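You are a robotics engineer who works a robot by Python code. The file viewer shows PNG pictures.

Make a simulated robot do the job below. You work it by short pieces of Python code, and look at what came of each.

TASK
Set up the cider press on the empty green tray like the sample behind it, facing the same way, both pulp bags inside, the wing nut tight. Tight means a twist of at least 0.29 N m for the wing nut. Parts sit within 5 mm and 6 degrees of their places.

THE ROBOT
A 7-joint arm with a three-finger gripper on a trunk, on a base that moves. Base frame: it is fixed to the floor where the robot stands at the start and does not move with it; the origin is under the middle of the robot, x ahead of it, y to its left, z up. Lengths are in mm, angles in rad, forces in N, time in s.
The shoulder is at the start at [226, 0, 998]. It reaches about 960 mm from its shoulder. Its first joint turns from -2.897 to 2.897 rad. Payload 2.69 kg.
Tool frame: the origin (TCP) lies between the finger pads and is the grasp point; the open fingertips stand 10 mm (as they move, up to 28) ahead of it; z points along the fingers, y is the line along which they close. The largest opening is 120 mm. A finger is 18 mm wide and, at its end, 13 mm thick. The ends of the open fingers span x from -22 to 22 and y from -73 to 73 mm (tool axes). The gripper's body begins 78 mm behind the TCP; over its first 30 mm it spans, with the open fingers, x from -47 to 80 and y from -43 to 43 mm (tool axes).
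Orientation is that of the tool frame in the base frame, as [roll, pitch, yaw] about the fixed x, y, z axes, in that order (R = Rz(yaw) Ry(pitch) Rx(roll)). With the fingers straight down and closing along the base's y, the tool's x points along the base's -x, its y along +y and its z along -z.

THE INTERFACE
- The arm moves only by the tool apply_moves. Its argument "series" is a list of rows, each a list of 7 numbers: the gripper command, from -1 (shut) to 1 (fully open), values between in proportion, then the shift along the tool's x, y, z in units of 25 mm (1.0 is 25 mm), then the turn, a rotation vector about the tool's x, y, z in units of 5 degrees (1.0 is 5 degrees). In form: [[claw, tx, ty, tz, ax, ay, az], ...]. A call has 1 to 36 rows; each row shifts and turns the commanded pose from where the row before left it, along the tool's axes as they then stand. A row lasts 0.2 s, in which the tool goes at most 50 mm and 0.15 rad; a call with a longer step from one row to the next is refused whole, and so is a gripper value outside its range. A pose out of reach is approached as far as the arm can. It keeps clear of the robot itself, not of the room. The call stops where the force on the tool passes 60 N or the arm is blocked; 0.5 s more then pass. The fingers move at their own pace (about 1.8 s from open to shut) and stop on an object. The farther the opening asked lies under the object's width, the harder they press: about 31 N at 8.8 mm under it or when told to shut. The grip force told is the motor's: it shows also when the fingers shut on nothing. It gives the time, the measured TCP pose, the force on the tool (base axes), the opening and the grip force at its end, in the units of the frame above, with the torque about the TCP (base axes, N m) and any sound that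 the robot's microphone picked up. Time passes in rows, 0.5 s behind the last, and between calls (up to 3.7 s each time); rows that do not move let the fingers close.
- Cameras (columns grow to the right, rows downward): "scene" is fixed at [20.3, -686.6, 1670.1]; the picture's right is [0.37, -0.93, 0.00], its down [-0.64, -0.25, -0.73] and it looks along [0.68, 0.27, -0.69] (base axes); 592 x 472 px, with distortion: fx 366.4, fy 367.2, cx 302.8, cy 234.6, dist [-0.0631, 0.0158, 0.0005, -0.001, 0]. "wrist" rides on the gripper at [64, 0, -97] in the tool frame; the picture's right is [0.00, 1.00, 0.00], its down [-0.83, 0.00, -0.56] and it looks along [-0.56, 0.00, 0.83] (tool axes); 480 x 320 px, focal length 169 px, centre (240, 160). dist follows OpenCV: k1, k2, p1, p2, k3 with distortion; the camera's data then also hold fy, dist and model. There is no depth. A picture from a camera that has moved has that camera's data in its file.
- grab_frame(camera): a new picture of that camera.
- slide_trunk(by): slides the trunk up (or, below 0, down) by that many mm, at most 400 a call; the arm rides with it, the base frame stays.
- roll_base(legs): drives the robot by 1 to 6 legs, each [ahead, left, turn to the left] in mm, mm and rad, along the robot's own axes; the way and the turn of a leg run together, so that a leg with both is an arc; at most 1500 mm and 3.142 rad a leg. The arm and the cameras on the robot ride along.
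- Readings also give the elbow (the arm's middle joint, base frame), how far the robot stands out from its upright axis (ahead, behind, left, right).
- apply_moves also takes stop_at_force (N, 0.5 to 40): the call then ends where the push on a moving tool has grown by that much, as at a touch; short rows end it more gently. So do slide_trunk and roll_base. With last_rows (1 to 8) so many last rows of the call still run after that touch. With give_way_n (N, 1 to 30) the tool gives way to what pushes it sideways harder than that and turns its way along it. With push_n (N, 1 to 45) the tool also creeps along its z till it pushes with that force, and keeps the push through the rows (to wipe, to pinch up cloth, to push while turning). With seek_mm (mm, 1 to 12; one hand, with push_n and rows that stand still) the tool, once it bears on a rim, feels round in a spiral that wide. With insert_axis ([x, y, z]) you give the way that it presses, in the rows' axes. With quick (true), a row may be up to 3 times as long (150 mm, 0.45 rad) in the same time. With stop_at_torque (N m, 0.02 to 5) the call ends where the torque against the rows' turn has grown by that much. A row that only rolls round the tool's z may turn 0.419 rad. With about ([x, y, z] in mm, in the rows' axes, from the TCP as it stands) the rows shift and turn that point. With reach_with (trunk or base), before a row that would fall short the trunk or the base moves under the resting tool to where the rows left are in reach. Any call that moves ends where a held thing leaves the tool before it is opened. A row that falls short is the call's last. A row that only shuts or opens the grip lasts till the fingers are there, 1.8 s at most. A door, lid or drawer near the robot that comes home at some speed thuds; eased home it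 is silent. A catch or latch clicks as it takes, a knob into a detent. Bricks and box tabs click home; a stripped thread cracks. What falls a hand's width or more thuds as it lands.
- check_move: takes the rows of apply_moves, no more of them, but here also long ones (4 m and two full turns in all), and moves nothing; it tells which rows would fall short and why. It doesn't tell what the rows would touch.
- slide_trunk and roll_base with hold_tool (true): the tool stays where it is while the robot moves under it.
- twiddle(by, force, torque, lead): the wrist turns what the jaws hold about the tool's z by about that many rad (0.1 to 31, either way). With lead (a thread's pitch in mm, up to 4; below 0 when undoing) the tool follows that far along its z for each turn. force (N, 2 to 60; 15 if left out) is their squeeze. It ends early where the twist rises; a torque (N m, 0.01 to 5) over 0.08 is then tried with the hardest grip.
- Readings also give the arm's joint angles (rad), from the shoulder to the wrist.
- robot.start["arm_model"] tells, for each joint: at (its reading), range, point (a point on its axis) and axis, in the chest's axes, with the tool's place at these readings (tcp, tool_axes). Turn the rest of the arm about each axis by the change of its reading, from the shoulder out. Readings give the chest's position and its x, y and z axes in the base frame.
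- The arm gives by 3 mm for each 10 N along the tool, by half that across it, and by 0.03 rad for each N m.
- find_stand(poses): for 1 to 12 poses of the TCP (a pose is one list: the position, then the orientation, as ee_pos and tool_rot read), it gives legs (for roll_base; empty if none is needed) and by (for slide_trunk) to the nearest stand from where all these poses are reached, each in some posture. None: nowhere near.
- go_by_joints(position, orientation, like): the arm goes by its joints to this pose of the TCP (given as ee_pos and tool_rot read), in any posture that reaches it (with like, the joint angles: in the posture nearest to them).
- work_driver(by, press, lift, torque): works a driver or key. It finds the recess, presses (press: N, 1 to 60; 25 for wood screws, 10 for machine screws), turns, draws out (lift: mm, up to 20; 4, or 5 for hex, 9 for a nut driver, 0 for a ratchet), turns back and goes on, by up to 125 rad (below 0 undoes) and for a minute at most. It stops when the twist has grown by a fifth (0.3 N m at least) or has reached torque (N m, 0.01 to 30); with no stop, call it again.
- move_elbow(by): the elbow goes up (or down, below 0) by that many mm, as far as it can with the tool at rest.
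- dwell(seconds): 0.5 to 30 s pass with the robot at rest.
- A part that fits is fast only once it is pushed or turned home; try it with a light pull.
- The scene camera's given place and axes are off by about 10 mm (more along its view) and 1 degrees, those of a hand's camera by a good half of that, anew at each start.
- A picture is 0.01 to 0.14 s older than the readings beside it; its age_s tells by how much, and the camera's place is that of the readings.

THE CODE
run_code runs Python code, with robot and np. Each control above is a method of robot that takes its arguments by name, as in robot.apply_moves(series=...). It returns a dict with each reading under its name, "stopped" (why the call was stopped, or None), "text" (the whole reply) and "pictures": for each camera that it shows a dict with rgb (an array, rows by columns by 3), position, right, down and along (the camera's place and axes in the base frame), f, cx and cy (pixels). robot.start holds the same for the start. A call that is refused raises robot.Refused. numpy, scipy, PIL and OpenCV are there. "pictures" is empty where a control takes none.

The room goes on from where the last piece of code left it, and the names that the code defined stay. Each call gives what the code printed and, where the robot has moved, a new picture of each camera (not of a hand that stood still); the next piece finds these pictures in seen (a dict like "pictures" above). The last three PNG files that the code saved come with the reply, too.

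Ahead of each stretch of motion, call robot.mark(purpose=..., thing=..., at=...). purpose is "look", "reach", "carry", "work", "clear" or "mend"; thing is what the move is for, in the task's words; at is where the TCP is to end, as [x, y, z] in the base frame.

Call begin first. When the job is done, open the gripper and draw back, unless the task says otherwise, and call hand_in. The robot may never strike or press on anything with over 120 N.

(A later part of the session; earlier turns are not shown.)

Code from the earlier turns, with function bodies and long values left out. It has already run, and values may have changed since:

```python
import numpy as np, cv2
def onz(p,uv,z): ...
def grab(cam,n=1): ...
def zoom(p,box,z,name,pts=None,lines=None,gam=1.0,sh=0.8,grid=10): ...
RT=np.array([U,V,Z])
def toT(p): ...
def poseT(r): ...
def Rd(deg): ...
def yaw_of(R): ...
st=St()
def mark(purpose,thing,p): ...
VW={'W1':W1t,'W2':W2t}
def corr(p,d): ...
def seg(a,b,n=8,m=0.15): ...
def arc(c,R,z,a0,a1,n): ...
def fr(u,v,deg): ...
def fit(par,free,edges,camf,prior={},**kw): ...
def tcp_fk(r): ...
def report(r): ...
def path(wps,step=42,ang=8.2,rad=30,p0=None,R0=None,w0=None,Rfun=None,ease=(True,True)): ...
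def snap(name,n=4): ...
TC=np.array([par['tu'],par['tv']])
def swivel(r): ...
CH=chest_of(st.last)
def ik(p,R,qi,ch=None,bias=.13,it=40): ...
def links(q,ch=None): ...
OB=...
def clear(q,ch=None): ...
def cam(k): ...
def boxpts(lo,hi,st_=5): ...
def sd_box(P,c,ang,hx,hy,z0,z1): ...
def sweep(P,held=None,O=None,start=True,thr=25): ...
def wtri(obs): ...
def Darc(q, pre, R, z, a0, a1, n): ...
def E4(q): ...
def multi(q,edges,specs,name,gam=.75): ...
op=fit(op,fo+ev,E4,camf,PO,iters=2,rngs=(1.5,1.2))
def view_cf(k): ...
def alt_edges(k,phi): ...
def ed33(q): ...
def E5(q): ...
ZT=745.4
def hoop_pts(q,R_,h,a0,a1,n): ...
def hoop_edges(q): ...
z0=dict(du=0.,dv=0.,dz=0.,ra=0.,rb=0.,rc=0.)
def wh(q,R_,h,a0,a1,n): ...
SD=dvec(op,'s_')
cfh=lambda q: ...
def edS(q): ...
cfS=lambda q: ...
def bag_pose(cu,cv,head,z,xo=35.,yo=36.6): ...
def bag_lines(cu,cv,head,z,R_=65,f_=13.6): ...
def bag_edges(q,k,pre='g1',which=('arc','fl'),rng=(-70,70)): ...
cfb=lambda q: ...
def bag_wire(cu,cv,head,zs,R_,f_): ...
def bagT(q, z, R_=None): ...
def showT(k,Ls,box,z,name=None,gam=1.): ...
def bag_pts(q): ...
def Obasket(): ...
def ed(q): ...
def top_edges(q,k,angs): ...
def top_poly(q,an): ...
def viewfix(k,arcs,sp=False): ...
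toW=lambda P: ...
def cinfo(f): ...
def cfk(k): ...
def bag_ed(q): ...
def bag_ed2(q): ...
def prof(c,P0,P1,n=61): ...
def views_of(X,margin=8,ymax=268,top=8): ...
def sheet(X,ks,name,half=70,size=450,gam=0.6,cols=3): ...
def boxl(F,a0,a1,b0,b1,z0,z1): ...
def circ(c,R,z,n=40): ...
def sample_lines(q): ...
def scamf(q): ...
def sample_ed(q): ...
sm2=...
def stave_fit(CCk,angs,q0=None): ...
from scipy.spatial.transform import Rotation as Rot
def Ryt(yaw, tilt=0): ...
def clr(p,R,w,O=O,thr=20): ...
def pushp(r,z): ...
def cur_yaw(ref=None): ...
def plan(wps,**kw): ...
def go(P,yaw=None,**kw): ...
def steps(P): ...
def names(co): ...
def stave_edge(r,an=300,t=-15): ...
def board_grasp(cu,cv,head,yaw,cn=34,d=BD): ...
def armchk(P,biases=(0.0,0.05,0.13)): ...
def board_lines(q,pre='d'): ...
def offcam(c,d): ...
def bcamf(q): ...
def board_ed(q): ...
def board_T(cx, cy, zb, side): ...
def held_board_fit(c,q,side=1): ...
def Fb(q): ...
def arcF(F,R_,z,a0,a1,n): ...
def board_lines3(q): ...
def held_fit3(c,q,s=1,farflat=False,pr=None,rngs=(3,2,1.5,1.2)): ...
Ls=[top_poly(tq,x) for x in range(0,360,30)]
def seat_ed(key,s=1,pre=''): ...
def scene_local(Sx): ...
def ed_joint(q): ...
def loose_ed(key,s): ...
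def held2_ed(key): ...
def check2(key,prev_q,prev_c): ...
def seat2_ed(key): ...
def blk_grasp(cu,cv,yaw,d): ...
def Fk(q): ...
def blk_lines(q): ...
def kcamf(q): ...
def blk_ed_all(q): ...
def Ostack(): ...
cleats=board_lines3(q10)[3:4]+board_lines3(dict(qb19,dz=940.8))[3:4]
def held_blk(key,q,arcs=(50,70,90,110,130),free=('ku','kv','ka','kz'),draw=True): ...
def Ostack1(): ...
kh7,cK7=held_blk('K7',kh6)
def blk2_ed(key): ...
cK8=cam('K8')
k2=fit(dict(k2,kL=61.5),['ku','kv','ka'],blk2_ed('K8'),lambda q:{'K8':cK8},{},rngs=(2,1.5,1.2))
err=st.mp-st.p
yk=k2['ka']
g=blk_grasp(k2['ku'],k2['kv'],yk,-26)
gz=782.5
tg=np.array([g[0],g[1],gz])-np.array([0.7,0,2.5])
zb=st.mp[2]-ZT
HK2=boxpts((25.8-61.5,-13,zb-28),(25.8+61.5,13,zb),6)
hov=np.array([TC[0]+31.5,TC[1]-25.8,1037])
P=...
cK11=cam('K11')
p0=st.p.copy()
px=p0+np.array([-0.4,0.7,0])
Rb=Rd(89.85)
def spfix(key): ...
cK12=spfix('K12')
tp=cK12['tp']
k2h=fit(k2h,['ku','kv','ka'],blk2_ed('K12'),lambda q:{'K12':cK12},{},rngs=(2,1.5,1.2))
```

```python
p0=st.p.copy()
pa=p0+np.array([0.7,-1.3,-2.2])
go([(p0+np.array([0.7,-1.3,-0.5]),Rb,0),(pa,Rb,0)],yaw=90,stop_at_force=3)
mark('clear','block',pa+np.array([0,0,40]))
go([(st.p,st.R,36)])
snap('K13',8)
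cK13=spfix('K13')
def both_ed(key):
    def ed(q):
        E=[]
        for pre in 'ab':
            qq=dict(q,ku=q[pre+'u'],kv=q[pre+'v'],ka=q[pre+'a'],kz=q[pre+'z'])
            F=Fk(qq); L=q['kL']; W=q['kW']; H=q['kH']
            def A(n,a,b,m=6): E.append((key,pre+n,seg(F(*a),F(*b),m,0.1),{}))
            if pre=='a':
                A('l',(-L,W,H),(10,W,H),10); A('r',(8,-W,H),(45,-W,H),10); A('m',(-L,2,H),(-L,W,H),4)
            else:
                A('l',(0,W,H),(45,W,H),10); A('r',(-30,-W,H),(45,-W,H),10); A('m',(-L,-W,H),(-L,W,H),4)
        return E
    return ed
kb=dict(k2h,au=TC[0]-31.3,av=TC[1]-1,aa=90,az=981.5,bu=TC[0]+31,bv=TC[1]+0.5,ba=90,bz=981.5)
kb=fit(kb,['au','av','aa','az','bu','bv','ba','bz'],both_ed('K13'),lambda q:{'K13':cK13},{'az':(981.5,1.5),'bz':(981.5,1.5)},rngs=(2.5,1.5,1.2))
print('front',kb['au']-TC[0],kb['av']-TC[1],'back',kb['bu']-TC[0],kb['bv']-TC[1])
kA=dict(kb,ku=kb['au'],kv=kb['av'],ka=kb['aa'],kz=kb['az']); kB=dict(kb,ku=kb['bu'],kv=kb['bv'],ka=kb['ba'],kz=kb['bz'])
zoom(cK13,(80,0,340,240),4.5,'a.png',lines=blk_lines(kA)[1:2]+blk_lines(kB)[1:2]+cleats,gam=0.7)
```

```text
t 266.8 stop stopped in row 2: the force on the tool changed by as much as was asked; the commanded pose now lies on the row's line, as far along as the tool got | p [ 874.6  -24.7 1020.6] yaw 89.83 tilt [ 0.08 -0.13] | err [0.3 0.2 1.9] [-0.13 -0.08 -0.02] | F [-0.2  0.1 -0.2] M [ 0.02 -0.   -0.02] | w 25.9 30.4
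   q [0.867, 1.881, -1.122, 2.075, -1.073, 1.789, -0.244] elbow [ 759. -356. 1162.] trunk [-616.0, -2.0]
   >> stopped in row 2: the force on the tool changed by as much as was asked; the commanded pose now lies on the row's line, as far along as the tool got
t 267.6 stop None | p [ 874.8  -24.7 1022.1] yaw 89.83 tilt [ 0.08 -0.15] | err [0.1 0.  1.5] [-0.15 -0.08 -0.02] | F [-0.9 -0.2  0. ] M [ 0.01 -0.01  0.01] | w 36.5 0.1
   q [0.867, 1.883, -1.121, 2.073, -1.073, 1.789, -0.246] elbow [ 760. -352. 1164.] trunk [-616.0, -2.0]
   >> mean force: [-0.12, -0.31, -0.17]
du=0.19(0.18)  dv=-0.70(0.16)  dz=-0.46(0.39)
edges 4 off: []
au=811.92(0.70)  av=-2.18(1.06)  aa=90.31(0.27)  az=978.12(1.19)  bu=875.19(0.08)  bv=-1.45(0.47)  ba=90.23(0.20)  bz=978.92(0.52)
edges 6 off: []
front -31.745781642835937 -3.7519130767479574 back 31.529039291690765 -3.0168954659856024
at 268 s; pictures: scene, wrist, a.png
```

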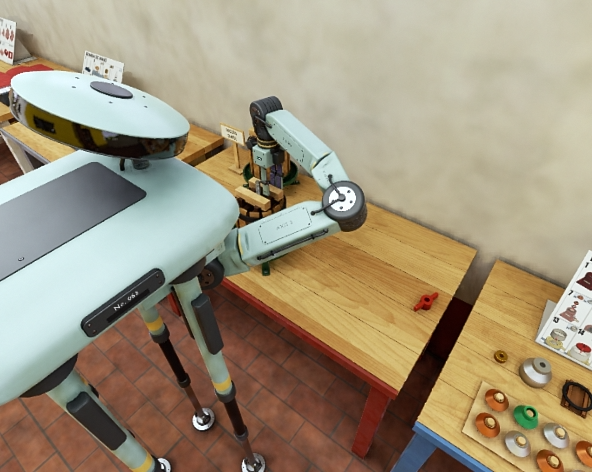

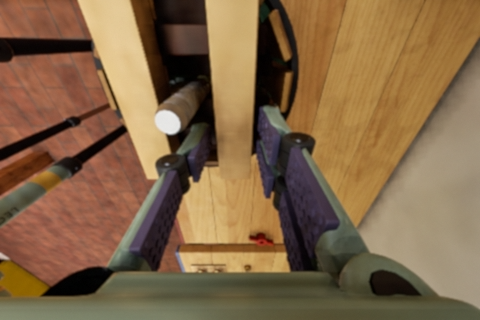

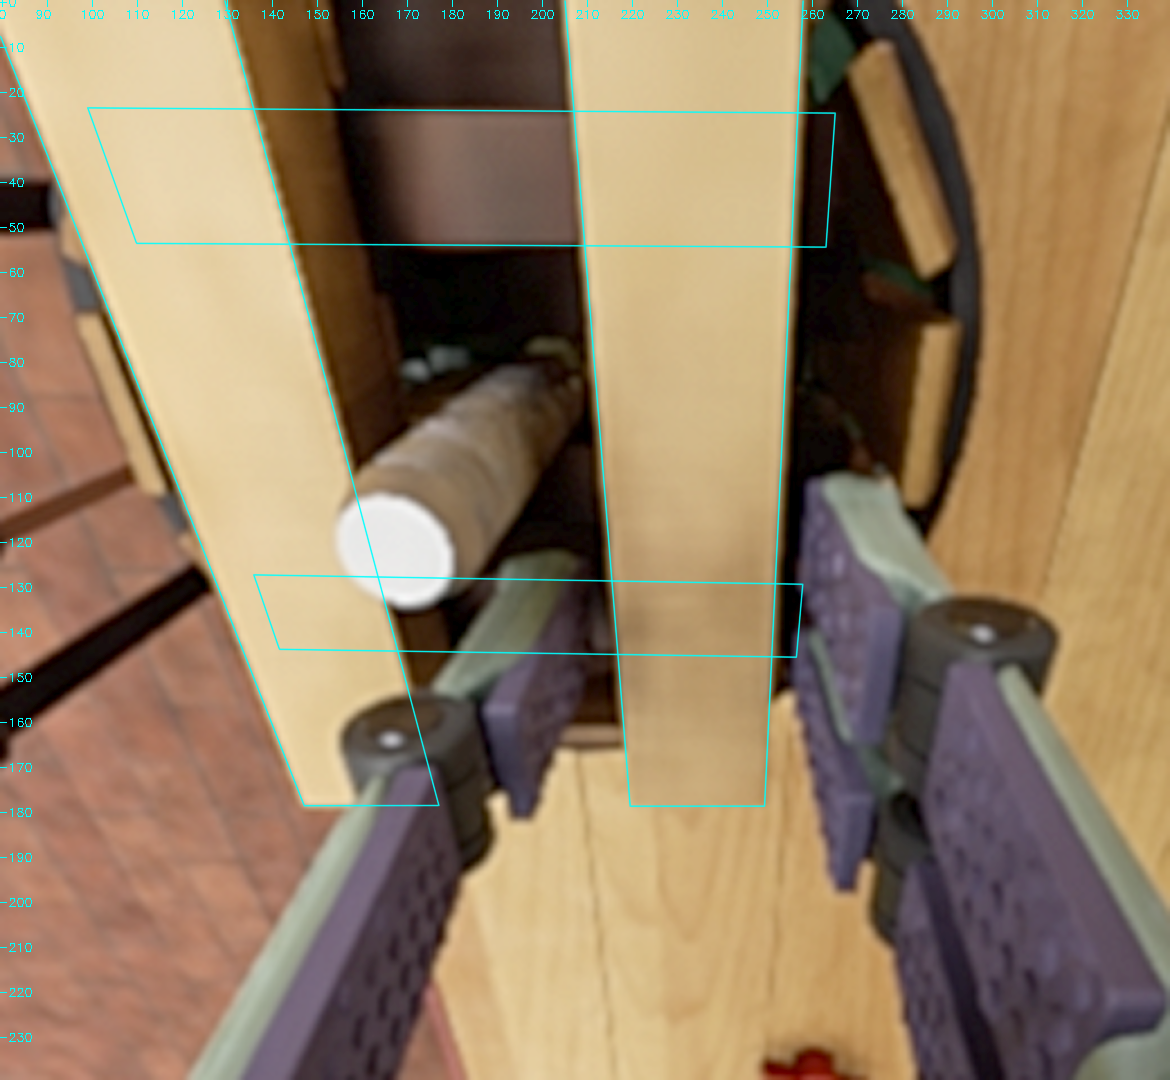

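```python
blkpts=np.array([[TC[0]+su*uu,TC[1]+vv,1010] for su in (1,-1) for uu in (18,45) for vv in np.linspace(-62,62,9)])
OB['blocks']=blkpts
print(CH)
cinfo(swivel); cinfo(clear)
pl=np.array([op['pu'],op['pv'],774.])
qn=np.array(st.last['joint angles'])
for b in (0,0.05,0.1,0.15,0.2,0.25,0.3,0.4):
    q=qn.copy()
    for z in (1050,950,850,774): q,e_=ik(np.array([pl[0],pl[1],z]),Rd(90),q,bias=b)
    print(b,q.round(2),clear(q),round(float(e_),3))
```

```text
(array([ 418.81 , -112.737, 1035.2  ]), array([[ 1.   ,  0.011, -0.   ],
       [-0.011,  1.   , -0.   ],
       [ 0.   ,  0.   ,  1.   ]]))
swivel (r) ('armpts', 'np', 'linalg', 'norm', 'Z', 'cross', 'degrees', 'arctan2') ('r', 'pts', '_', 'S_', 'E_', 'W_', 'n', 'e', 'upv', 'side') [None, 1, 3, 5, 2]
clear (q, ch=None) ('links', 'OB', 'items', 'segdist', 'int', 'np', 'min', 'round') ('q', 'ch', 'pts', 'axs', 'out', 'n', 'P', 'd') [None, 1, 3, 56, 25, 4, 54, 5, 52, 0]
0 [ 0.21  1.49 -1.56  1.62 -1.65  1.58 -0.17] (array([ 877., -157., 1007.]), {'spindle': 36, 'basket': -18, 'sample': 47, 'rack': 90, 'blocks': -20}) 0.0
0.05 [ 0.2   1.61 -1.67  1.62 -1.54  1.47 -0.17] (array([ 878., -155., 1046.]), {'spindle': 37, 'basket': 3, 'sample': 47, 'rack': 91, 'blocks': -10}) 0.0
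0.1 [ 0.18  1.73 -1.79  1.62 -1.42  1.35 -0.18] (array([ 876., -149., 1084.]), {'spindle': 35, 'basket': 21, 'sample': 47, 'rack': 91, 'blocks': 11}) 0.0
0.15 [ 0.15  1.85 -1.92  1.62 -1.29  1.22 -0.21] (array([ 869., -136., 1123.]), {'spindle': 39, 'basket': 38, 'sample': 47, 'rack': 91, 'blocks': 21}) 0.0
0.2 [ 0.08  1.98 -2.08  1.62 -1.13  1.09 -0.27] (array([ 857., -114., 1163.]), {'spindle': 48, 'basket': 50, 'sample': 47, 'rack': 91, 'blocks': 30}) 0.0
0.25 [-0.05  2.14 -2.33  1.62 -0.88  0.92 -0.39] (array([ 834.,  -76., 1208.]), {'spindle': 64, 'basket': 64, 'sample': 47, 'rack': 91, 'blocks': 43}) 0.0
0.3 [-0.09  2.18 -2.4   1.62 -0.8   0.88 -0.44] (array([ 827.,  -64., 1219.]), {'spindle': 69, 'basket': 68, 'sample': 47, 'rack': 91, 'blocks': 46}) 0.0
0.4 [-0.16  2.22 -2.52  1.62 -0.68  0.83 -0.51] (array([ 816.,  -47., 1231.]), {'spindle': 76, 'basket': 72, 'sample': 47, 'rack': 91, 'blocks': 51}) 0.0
at 268 s; pictures: none, as the robot has not moved
```

```python
BASE0=np.array([290.8,-116.1])
print(RT@np.array([250.2,-188.3,0]))
def chest_for(du,dv,dth=0):
    Rz=Rot.from_euler('z',dth,degrees=True).as_matrix(); b=np.array([*BASE0,0])
    return (Rz@(CH[0]-b)+b+np.array([du,dv,0]), Rz@CH[1])
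def pick_clear(ch,p,R,b=0.02):
    q=np.array([0.3,1.6,-1.6,1.6,-1.55,1.5,-0.2])
    for z in (100,0): q,e_=ik(p+np.array([0,0,z]),R,q,ch=ch,bias=b)
    el,cl=clear(q,ch); return q,el,cl,e_
for du in (30,0,-80,-160):
    row=[]
    for dv in (-300,-200,-100,0,200,300,400,450,500,550,600):
        q,el,cl,e_=pick_clear(chest_for(du,dv),pl,Rd(90))
        row.append('%d:%s'%(dv,min(cl['spindle'],cl['basket'],cl['blocks']) if e_<1 else 'x'))
    print(du,row)
print('tilts, closing along v')
for yaw in (0,180):
  for tl in (10,15,20,25):
    R=Ryt(yaw,-tl if yaw==0 else tl); p=np.array([pl[0],pl[1],752])-27*R[:,2]
    for dv in (-100,0):
        q,el,cl,e_=pick_clear(chest_for(0,dv),p,R); print(yaw,tl,dv,cl,el,round(float(e_),2))
print('closing along u')
for tl in (-20,-10,10,20,30):
    R=Ryt(90,tl); p=np.array([pl[0],pl[1],752])-27*R[:,2]
    for dv in (-100,0):
        q,el,cl,e_=pick_clear(chest_for(0,dv),p,R); print(tl,dv,cl,el,round(float(e_),2))
```

```text
[ 290.817 -116.113    0.   ]
30 ['-300:x', '-200:-22', '-100:-3', '0:-1', '200:-39', '300:-42', '400:-38', '450:-38', '500:-28', '550:-1', '600:26']
0 ['-300:x', '-200:-48', '-100:-21', '0:-19', '200:-40', '300:-49', '400:-40', '450:-40', '500:-23', '550:2', '600:28']
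-80 ['-300:x', '-200:x', '-100:-48', '0:-46', '200:-48', '300:-45', '400:-43', '450:-28', '500:-4', '550:21', '600:39']
-160 ['-300:x', '-200:x', '-100:x', '0:-47', '200:-47', '300:-43', '400:-18', '450:3', '500:24', '550:42', '600:60']
tilts, closing along v
0 10 -100 {'spindle': 44, 'basket': -8, 'sample': 3, 'rack': 125, 'blocks': -21} [ 872. -139. 1018.] 0.0
0 10 0 {'spindle': 49, 'basket': -2, 'sample': 3, 'rack': 126, 'blocks': -14} [ 879. -142. 1023.] 0.0
0 15 -100 {'spindle': 41, 'basket': -14, 'sample': -15, 'rack': 138, 'blocks': -26} [ 869. -126. 1014.] 0.0
0 15 0 {'spindle': 50, 'basket': -5, 'sample': -15, 'rack': 140, 'blocks': -16} [ 880. -132. 1019.] 0.0
0 20 -100 {'spindle': 32, 'basket': -22, 'sample': -26, 'rack': 147, 'blocks': -35} [ 864. -110. 1008.] 0.0
0 20 0 {'spindle': 47, 'basket': -11, 'sample': -26, 'rack': 151, 'blocks': -20} [ 880. -120. 1013.] 0.0
0 25 -100 {'spindle': 17, 'basket': -44, 'sample': -37, 'rack': 152, 'blocks': -44} [ 857.  -89. 1003.] 0.0
0 25 0 {'spindle': 41, 'basket': -26, 'sample': -37, 'rack': 160, 'blocks': -27} [ 879. -106. 1006.] 0.0
180 10 -100 {'spindle': 44, 'basket': -14, 'sample': 3, 'rack': 125, 'blocks': -22} [ 872. -139. 1010.] 0.0
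180 10 0 {'spindle': 49, 'basket': -11, 'sample': 3, 'rack': 125, 'blocks': -16} [ 879. -142. 1010.] 0.0
180 15 -100 {'spindle': 40, 'basket': -21, 'sample': -14, 'rack': 137, 'blocks': -26} [ 868. -126. 1004.] 0.0
180 15 0 {'spindle': 49, 'basket': -17, 'sample': -14, 'rack': 138, 'blocks': -17} [ 879. -131. 1002.] 0.0
180 20 -100 {'spindle': 32, 'basket': -30, 'sample': -26, 'rack': 146, 'blocks': -32} [ 863. -110.  999.] 0.0
180 20 0 {'spindle': 46, 'basket': -25, 'sample': -26, 'rack': 149, 'blocks': -18} [ 878. -119.  994.] 0.0
180 25 -100 {'spindle': 17, 'basket': -46, 'sample': -37, 'rack': 151, 'blocks': -37} [856. -89. 996.] 0.0
180 25 0 {'spindle': 39, 'basket': -35, 'sample': -37, 'rack': 157, 'blocks': -19} [ 877. -105.  987.] 0.0
closing along u
-20 -100 {'spindle': -28, 'basket': -15, 'sample': 48, 'rack': 71, 'blocks': -38} [ 844.  -55. 1031.] 0.0
-20 0 {'spindle': 0, 'basket': -10, 'sample': 46, 'rack': 80, 'blocks': -39} [ 877.  -64. 1044.] 0.0
-10 -100 {'spindle': 11, 'basket': -10, 'sample': 40, 'rack': 86, 'blocks': -35} [ 864. -107. 1031.] 0.0
-10 0 {'spindle': 23, 'basket': -2, 'sample': 40, 'rack': 88, 'blocks': -24} [ 880. -111. 1038.] 0.0
10 -100 {'spindle': 45, 'basket': -14, 'sample': 64, 'rack': 101, 'blocks': -2} [ 879. -203. 1005.] 0.0
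10 0 {'spindle': 40, 'basket': -17, 'sample': 64, 'rack': 101, 'blocks': -8} [ 869. -200. 1004.] 0.0
20 -100 {'spindle': 51, 'basket': -21, 'sample': 89, 'rack': 116, 'blocks': 7} [ 875. -246.  979.] 0.0
20 0 {'spindle': 43, 'basket': -29, 'sample': 89, 'rack': 116, 'blocks': -2} [ 853. -239.  978.] 0.0
30 -100 {'spindle': 55, 'basket': -20, 'sample': 114, 'rack': 136, 'blocks': 20} [ 863. -283.  948.] 0.0
30 0 {'spindle': 47, 'basket': -29, 'sample': 114, 'rack': 136, 'blocks': 12} [ 832. -271.  947.] 0.0
at 268 s; pictures: none, as the robot has not moved
```

```python
zoom(cam('K4'),(0,0,220,300),4,'a.png',gam=0.7)
zoom(cam('D1'),(170,160,330,280),6,'b.png',gam=0.7)
Sx=corr(toT(grab('scene',4)),SD)
zoom(Sx,(120,220,330,472),4,'c.png',gam=0.7)
for uv in [(121,57),(135,108)]: print(onz(cam('K4'),uv,15))
print(robot.start['text'])
```

```text
[157.979  40.221  15.   ]
[ 141.355 -246.272   15.   ]
time: 0.0
ee_pos: [549.8, 169.6, 1122.9]
tool_rot: [3.141, -0.001, 3.14]
contact_force: [-0.2, 0.3, -0.8]
moment: [0.01, 0.02, 0.02]
grip_width: 120.0
grip_force: 0.1
joint angles: [0.578, 2.056, -0.934, 1.766, -0.904, 2.011, -1.635]
elbow: [499.9, -147.4, 1187.5]
trunk travel left (down, up): [-575.0, 38.0]
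robot x, y, heading: [-1.2, 3.0, 0.001]
stands out: [598.0, 306.0, 306.0, 306.0]
chest position: [126.4, 0.1, 997.3]
chest axes: [[1.0, 0.0, 0.0], [0.0, 1.0, 0.0], [0.0, 0.0, 1.0]]
at 268 s; pictures: a.png, b.png, c.png
```

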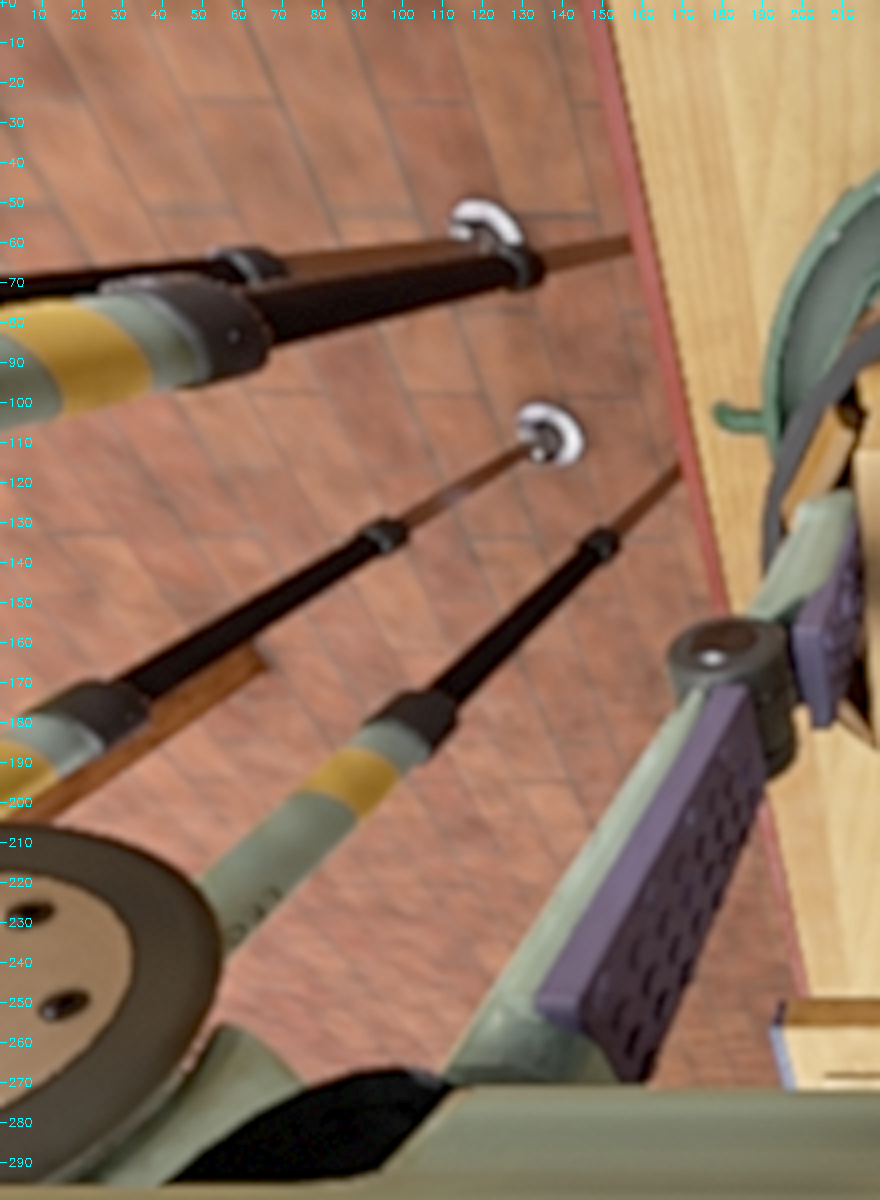

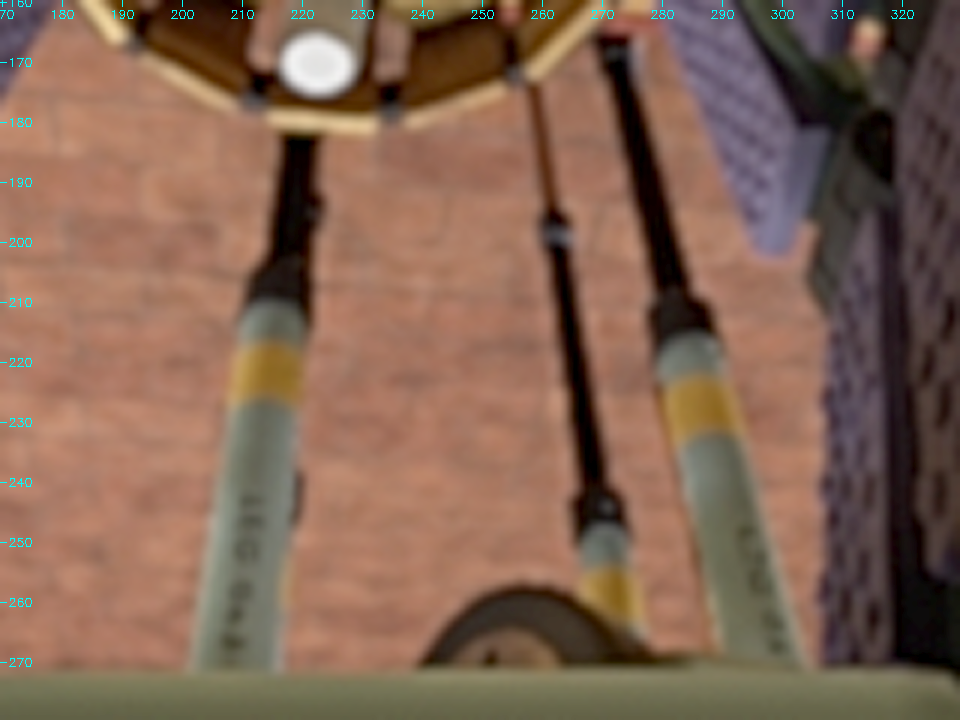

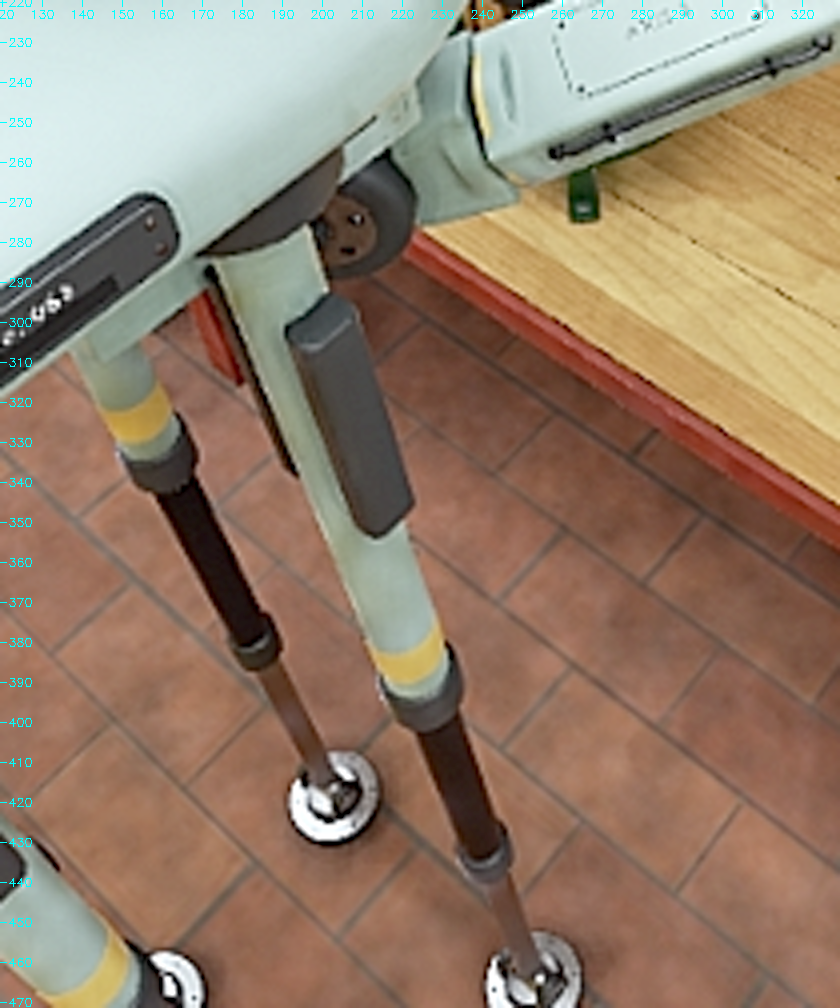

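```python
def link_overlay(S,q,rads=(56,54)):
    pts=links(q)[0]; L=[]
    for (i,j),r_ in zip([(1,3),(3,5)],rads):
        a_,b_=pts[i],pts[j]; ax=(b_-a_)/np.linalg.norm(b_-a_)
        s_=np.cross(ax,(a_+b_)/2-S['position']); s_/=np.linalg.norm(s_)
        L+=[np.array([a_,b_]),np.array([a_+r_*s_,b_+r_*s_]),np.array([a_-r_*s_,b_-r_*s_])]
    L.append(pts[[3,4,5]])
    return L
qn=np.array(st.last['joint angles'])
zoom(Sx,(200,80,390,290),5.5,'a.png',lines=link_overlay(Sx,qn),gam=0.9)
zoom(VW['S7'],(200,170,440,360),5,'b.png',lines=link_overlay(VW['S7'],np.array([1.485,1.644,-1.552,1.716,-1.491,1.578,0.162])),gam=0.9)
for du in (45,):
  for dv in (-120,-80,-40,0):
    for tl in (0,10):
      for off in (0,-15):
        R=Ryt(90,tl); p=np.array([pl[0],pl[1]+off,748])-27*R[:,2]
        out=[]
        for b in (0.02,0.06):
            q,el,cl,e_=pick_clear(chest_for(du,dv),p,R,b); out.append((int(el[2]),cl['basket'],cl['blocks'],cl['spindle']))
        print(du,dv,tl,off,out)
```

```text
45 -120 0 0 [(1021, 0, 11, 60), (1049, 14, 16, 60)]
45 -120 0 -15 [(1021, 2, 17, 62), (1050, 14, 23, 62)]
45 -120 10 0 [(1003, -3, 24, 64), (1034, 6, 26, 65)]
45 -120 10 -15 [(1003, -3, 25, 65), (1034, 5, 26, 66)]
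45 -80 0 0 [(1022, 3, 15, 63), (1052, 17, 21, 63)]
45 -80 0 -15 [(1023, 3, 20, 64), (1053, 16, 26, 64)]
45 -80 10 0 [(1002, -3, 24, 64), (1035, 6, 26, 65)]
45 -80 10 -15 [(1002, -3, 24, 65), (1035, 5, 26, 65)]
45 -40 0 0 [(1023, 4, 15, 63), (1054, 18, 22, 63)]
45 -40 0 -15 [(1024, 4, 20, 63), (1055, 17, 26, 63)]
45 -40 10 0 [(1003, -5, 22, 63), (1036, 5, 23, 63)]
45 -40 10 -15 [(1003, -5, 21, 62), (1036, 4, 23, 63)]
45 0 0 0 [(1025, 3, 13, 61), (1057, 18, 21, 61)]
45 0 0 -15 [(1025, 3, 16, 61), (1057, 16, 23, 61)]
45 0 10 0 [(1003, -7, 17, 59), (1037, 3, 19, 60)]
45 0 10 -15 [(1003, -7, 15, 58), (1037, 2, 17, 59)]
at 268 s; pictures: a.png, b.png
```

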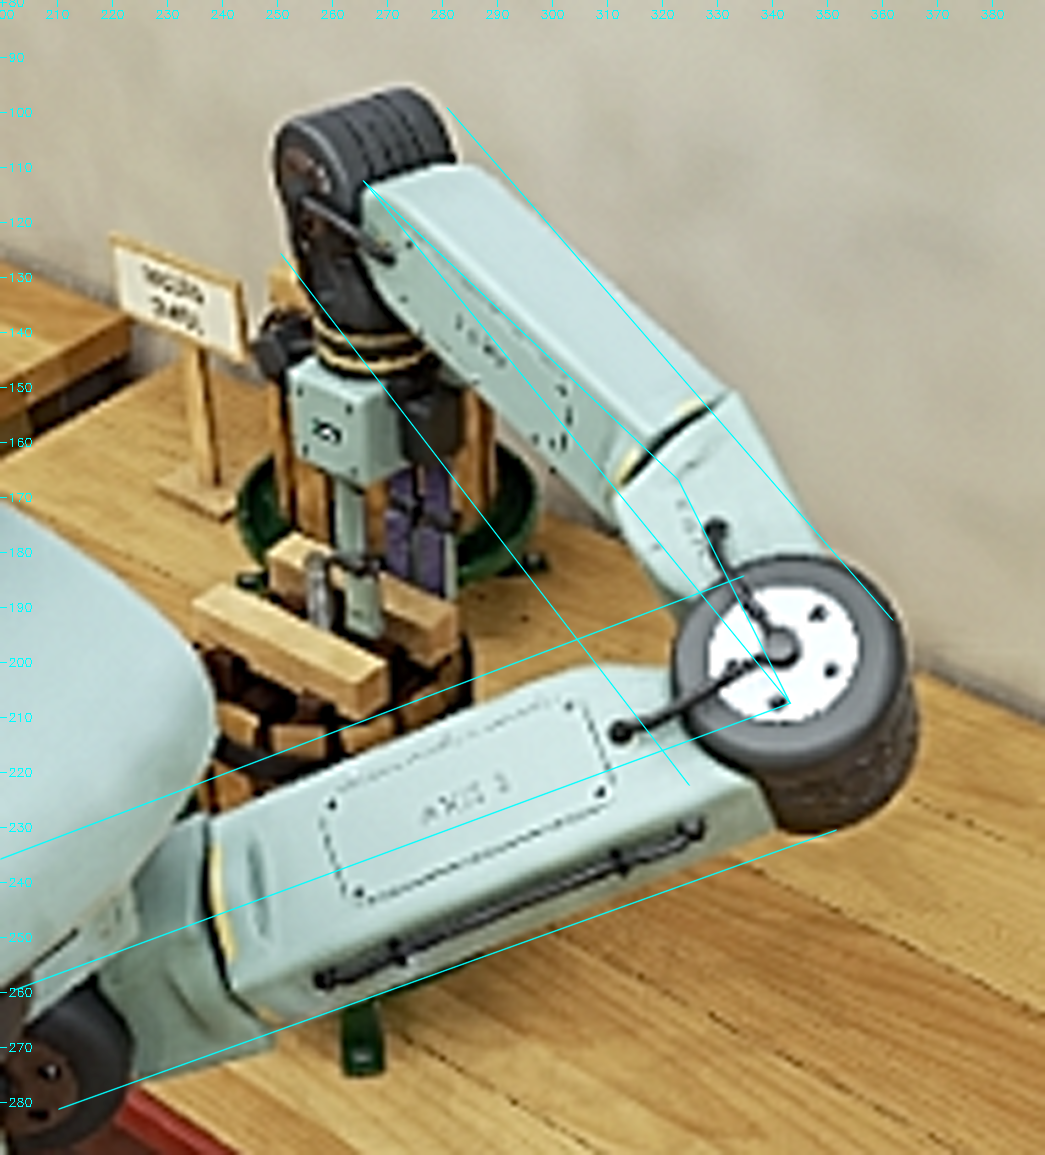

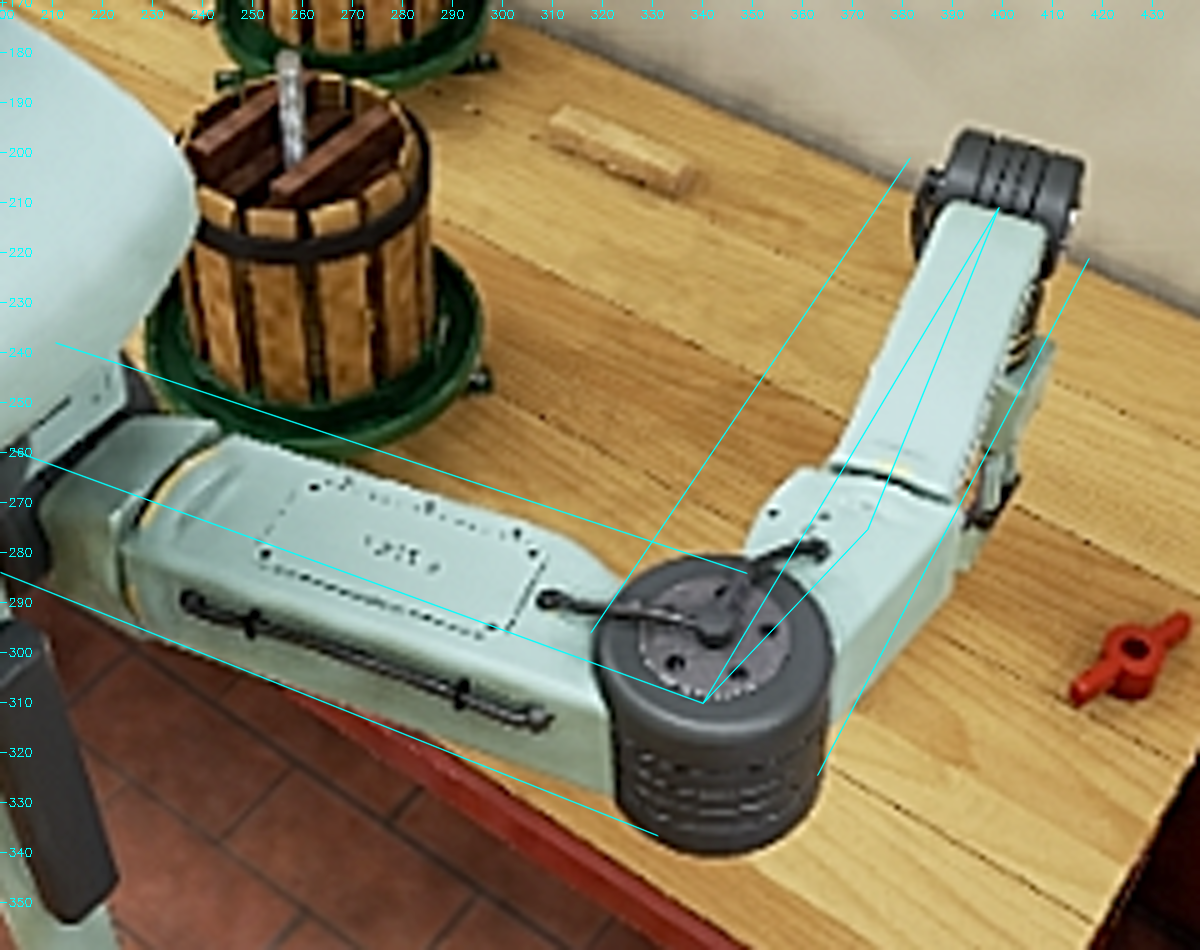

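```python
for uv in [(153,30),(163,95),(180,160)]: print(onz(cam('K4'),uv,ZT).round(0))
ch2=chest_for(45,0)
for nm,p,yw in [('tray',(TC[0],TC[1],1040),0),('tray hi',(TC[0],TC[1],1110),0),('tray',(TC[0],TC[1],1060),180),('nut',(958,-561,790),0),('plate hi',(973,191,1100),90)]:
    q=np.array(st.last['joint angles'])
    q,e_=ik(np.array(p,float),Rd(yw),q,ch=ch2,bias=0.08); print(nm,q.round(2),round(float(e_),2),clear(q,ch2))
```

```text
[660. 122. 745.]
[651.   9. 745.]
[ 657. -163.  745.]
tray [ 0.94  2.06 -1.02  2.21 -0.86  1.66  1.43] 0.0 (array([ 768., -348., 1220.]), {'spindle': 181, 'basket': 167, 'sample': 345, 'rack': 347, 'blocks': 170})
tray hi [ 0.94  2.14 -0.92  2.05 -0.76  1.78  1.39] 0.0 (array([ 757., -335., 1246.]), {'spindle': 229, 'basket': 168, 'sample': 393, 'rack': 347, 'blocks': 173})
tray [ 0.69  1.77 -0.87  2.17 -0.96  2.   -1.47] 0.0 (array([ 847., -319., 1128.]), {'spindle': 177, 'basket': 142, 'sample': 358, 'rack': 347, 'blocks': 136})
nut [ 1.52  1.72 -1.78  1.4  -1.39  1.4  -0.16] 0.0 (array([ 613., -469., 1081.]), {'spindle': 240, 'basket': 169, 'sample': 544, 'rack': 347, 'blocks': 186})
plate hi [ 0.15  2.02 -1.27  1.42 -1.14  1.91 -0.17] 0.0 (array([ 884., -133., 1202.]), {'spindle': 117, 'basket': 111, 'sample': 253, 'rack': 325, 'blocks': 89})
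at 268 s; pictures: none, as the robot has not moved
```

```python
def Ostack2():
    O=Ostack1(); O['blk2']=lambda P:sd_box(P,np.array([TC[0]+31.3,TC[1],0]),0,13,61.5,981,1010); return O
p0=st.p.copy()
P=[(p0+np.array([0,-1,14]),st.R,37),(p0+np.array([1,-2,40]),st.R,38)]
P+=path([(P[-1][0],cur_yaw(),38),(np.array([895,-18,1092.]),90,42),(np.array([931,120,1085.]),90,60),(np.array([931,191,1050.]),89.5,68)],rad=25,ease=(False,True))
steps(P); sweep(P,None,Ostack2()); armchk(P,(0.05,))
mark('clear','block',p0+np.array([0,0,50]))
go(P[:3])
mark('reach','plate',np.array([973.5,191.5,774]))
go(P[3:],yaw=90)
snap('P1',8)
r=robot.roll_base(legs=[[42,0,0]]); print(r['text'])
```

```text
rows 9 max step 39.0 max turn 0.2
clearance {'spindle': (6.4, 3), 's330': (24.3, 1), 's300': (24.7, 1), 'cleat-1': (12.3, 1), 'blk1': (17.8, 1), 'blk2': (5.1, 1)}
bias 0.05 {'spindle': 111, 'basket': 112, 'sample': 236, 'rack': 301, 'blocks': 88} q [ 0.17  1.91 -1.26  1.52 -1.23  1.88 -0.12] elbow [ 855. -142. 1165.] err 0.0
t 268.7 stop None | p [ 894.1  -11.  1091.3] yaw 89.86 tilt [ 0.   -0.08] | err [-1.1  0.   2.6] [-0.08 -0.   -0.12] | F [-0.6  0.6 -0.1] M [-0.01 -0.01 -0.03] | w 42.5 0.0
   q [0.787, 1.983, -1.063, 1.871, -1.002, 1.885, -0.295] elbow [ 767. -322. 1198.] trunk [-616.0, -2.0]
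t 270.3 stop None | p [ 929.2  191.1 1051.8] yaw 89.91 tilt [ 0.09 -0.13] | err [-1.8  0.1  1.8] [-0.13 -0.09  0.41] | F [-1.3 -0.6  0.2] M [-0.01  0.02  0.02] | w 68.5 0.1
   q [0.204, 2.032, -1.382, 1.527, -1.112, 1.761, -0.169] elbow [ 834. -150. 1205.] trunk [-616.0, -2.0]
time: 271.4
ee_pos: [987.3, -70.7, 1051.7]
tool_rot: [3.141, 0.002, 1.296]
contact_force: [0.2, -0.2, 0.0]
moment: [0.03, 0.01, -0.01]
grip_width: 68.5
grip_force: 0.1
joint angles: [0.206, 2.033, -1.382, 1.529, -1.112, 1.758, -0.161]
elbow: [811.7, -376.9, 1204.2]
trunk travel left (down, up): [-615.0, -2.0]
robot x, y, heading: [293.7, -193.4, -0.274]
stands out: [689.0, 306.0, 397.0, 306.0]
chest position: [415.6, -230.4, 1038.0]
chest axes: [[0.9621, -0.2728, -0.0006], [0.2728, 0.9621, 0.0], [0.0006, -0.0001, 1.0]]
at 271 s; pictures: scene, wrist
```

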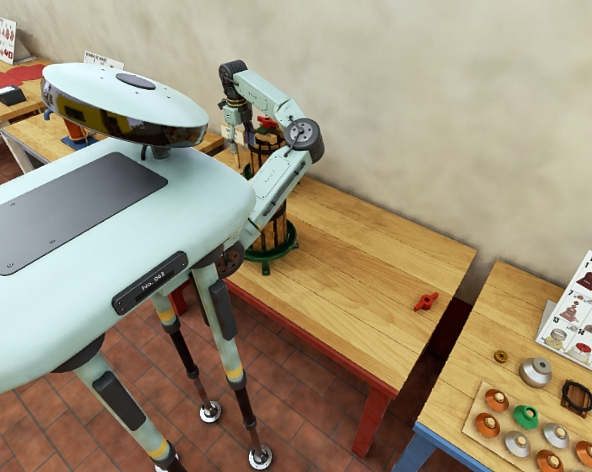

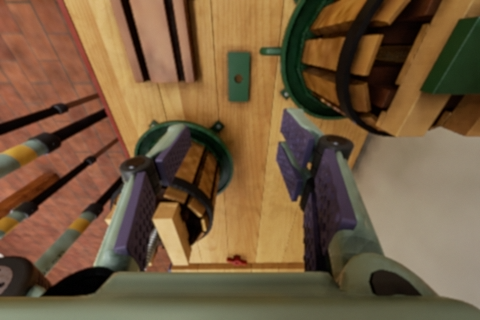

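```python
old=np.array(st.last['chest position']); new=np.array(r['chest position'])
dch=RT@(new-old); print(dch)
st.last=r; st.p=st.p+np.array([dch[0],dch[1],0])
CH=(CH[0]+np.array([dch[0],dch[1],0]),CH[1])
print(RT@new, CH[0])
try: report(r)
except Exception as e: print('report',e)
print(st.p, poseT(r)[0], tcp_fk(r)[0], links(np.array(r['joint angles']))[0][3], RT@np.array(r['elbow']))
try:
    snap('P2',8)
except Exception as e: print('snap',e)
cP2=cam('P2'); print(cP2['tp'])
pq=dict(pu=op['pu'],pv=op['pv'],pa=90+op['pa'],pz=ZT,pH=11,pL=48,pW=22,pR=9,pp=0,pr=0)
def Fp(q):
    Rm=Rot.from_euler('z',q['pa'],degrees=True).as_matrix()@Rot.from_euler('yx',[q['pp'],q['pr']],degrees=True).as_matrix()
    o=np.array([q['pu'],q['pv'],q['pz']])
    return lambda a,b,z:o+Rm@np.array([a,b,z])
def pl_lines(q):
    F=Fp(q); return boxl(F,-q['pL'],q['pL'],-q['pW'],q['pW'],0,q['pH'])+[arcF(F,q['pR'],z,0,360,30)[0] for z in (0,q['pH'])]
zoom(cP2,(200,30,290,120),8,'a.png',lines=pl_lines(pq),gam=0.7)
sm3=dict(sm2,k0=981,k1=1009,p1=1020,n1=1051.5,kf=-31.3,kb=31.3,kW=12.7,kL=61.5)
zoom(cP2,(300,0,480,160),6,'b.png',lines=sample_lines(sm3),gam=0.7)
```

```text
[42.334 -1.348  0.1  ]
[ 461.469 -113.374 1038.   ] [ 461.144 -114.084 1035.2  ]
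t 271.4 stop None | p [ 971.9  190.  1051.7] yaw 89.41 tilt [ 0.14 -0.07] | err [-1.4  0.4  1.7] [-0.07 -0.14 -0.09] | F [ 0.2 -0.1  0. ] M [ 0.03  0.02 -0.01] | w 68.5 0.1
   q [0.206, 2.033, -1.382, 1.529, -1.112, 1.758, -0.161] elbow [ 882. -151. 1204.] trunk [-615.0, -2.0]
[ 973.334  189.652 1050.   ] [ 971.298  190.633 1051.7  ] [ 972.103  190.895 1051.433] [ 880.344 -150.096 1201.701] [ 882.123 -150.896 1204.2  ]
[ 971.887  190.02  1051.674]
at 271 s; pictures: a.png, b.png
```

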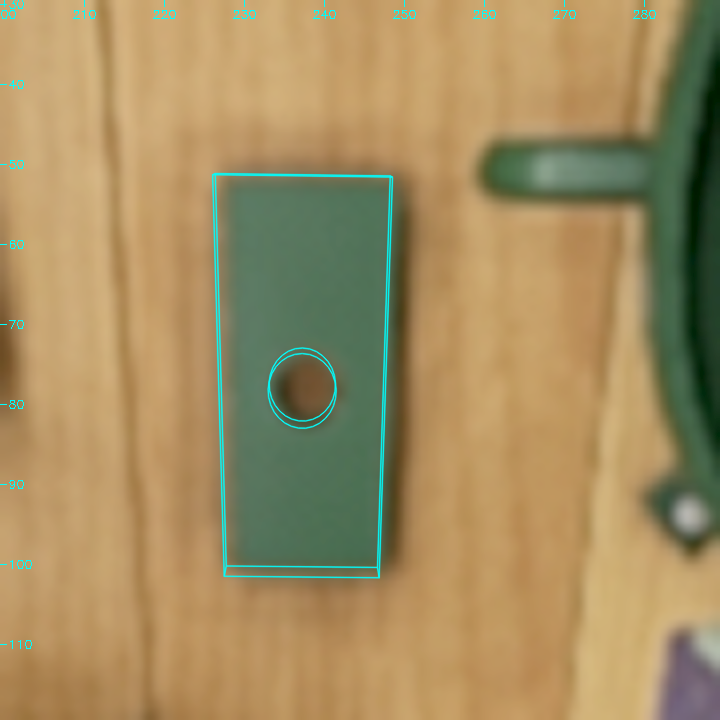

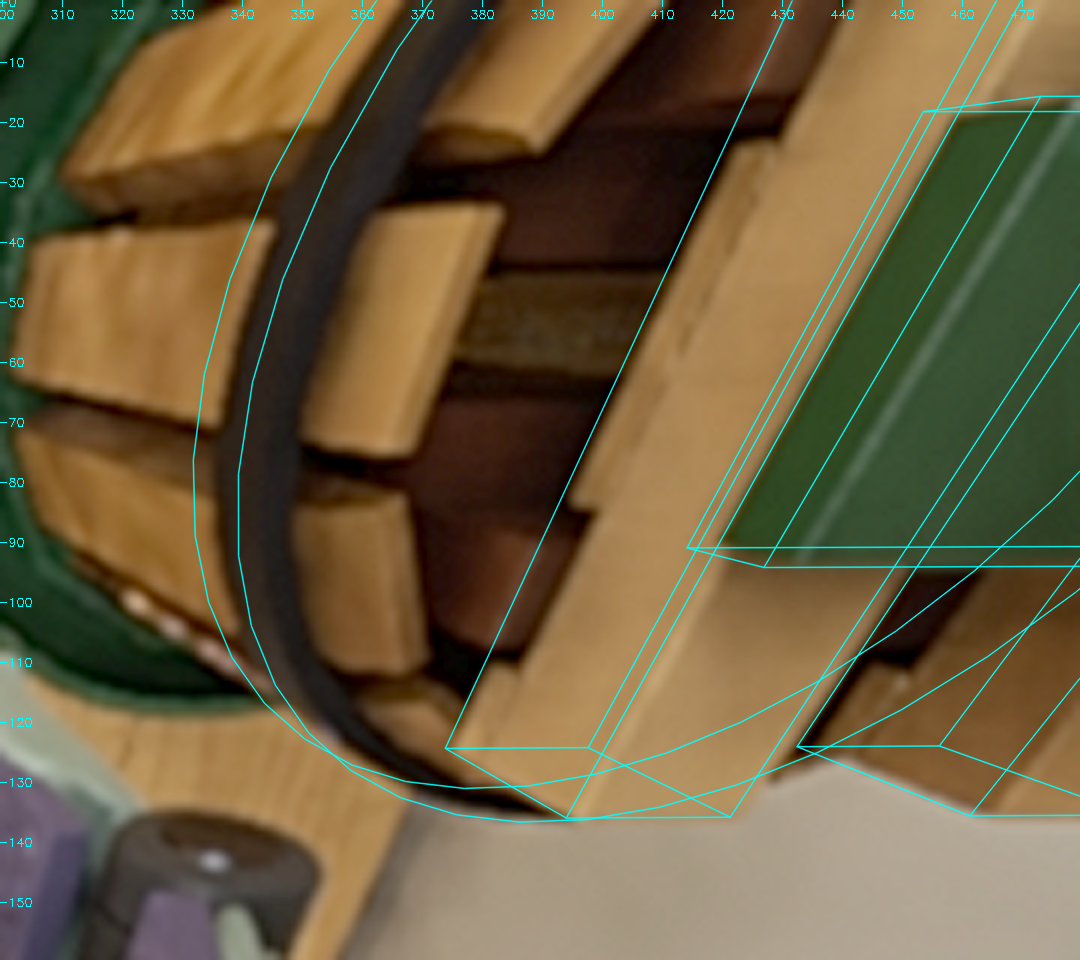

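```python
cP1=cam('P1')
def sample_ed2(q):
    F=fr(q['su'],q['sv'],q['sa']); E=[]; C=(q['su'],q['sv'])
    f0,f1,b0,b1=q['kf']-q['kW'],q['kf']+q['kW'],q['kb']-q['kW'],q['kb']+q['kW']; L=q['kL']; z0_,z1=q['k0'],q['k1']
    def A(k,n,a,b,m=6): E.append((k,n,seg(F(*a),F(*b),m,0.1),{}))
    k='P2'
    A(k,'f_bot',(f0,-20,z0_),(f0,20,z0_)); A(k,'f_bot2',(f0,-60,z0_),(f0,-48,z0_),3); A(k,'f_topback',(f1,-L,z1),(f1,-27,z1)); A(k,'f_topfront',(f0,-L,z1),(f0,-27,z1))
    A(k,'f_end',(f0,-L,z1),(f1,-L,z1),4); A(k,'b_bot',(b0,-60,z0_),(b0,-48,z0_),3); A(k,'b_topfront',(b0,-L,z1),(b0,-40,z1),4); A(k,'b_endv',(b0,-L,z0_+8),(b0,-L,z1),4)
    A(k,'p_bot',(-q['pL'],-20,z1),(-q['pL'],20,z1)); A(k,'p_side',(-q['pL']+3,-q['pW'],q['p1']),(-30,-q['pW'],q['p1']),4); A(k,'p_side2',(-q['pL']+1,q['pW'],z1+1),(-q['pL']+1,q['pW'],q['p1']),3)
    A(k,'p_top',(-q['pL'],-18,q['p1']),(-q['pL'],18,q['p1']))
    E.append((k,'hoop0',arc(C,86.3,943.5,160,215,12),{})); E.append((k,'hoop1',arc(C,79.5,960.3,160,215,12),{}))
    Fs=fr(q['su'],q['sv'],180); E.append((k,'s180',seg(Fs(69.6,-12,974.5),Fs(69.6,12,974.5),6,0.1),{}))
    E.append((k,'rim',arc(C,119.1,812.8,150,172,6),{}));E.append((k,'rim2',arc(C,119.1,812.8,188,215,6),{}))
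    return E
sm4=dict(sm3,su=1166.5,kf=-31.3,kb=31.3)
sm4=fit(sm4,['su','sv','sa','kf','kb','k0','k1','p1','pL','pW'],sample_ed2,lambda q:{'P2':cP2},dict(k0=(981,1.5),k1=(1009,1.5),pL=(48,0.7),pW=(22,0.5),sa=(0,0.5)),rngs=(3,2,1.5,1.2),iters=4)
zoom(cP2,(280,0,480,160),5.5,'b.png',lines=sample_lines(sm4),gam=0.7)
```

```text
su=1166.34(0.10)  sv=241.67(0.13)  sa=0.05(0.14)  kf=-34.38(0.50)  kb=29.55(0.69)  k0=982.91(0.54)  k1=1010.28(0.38)  p1=1021.17(0.38)  pL=49.47(0.40)  pW=21.92(0.10)
edges 17 off: ['P2/f_end:-0.41', 'P2/rim:-0.66', 'P2/rim2:-0.74']
at 271 s; pictures: b.png
```

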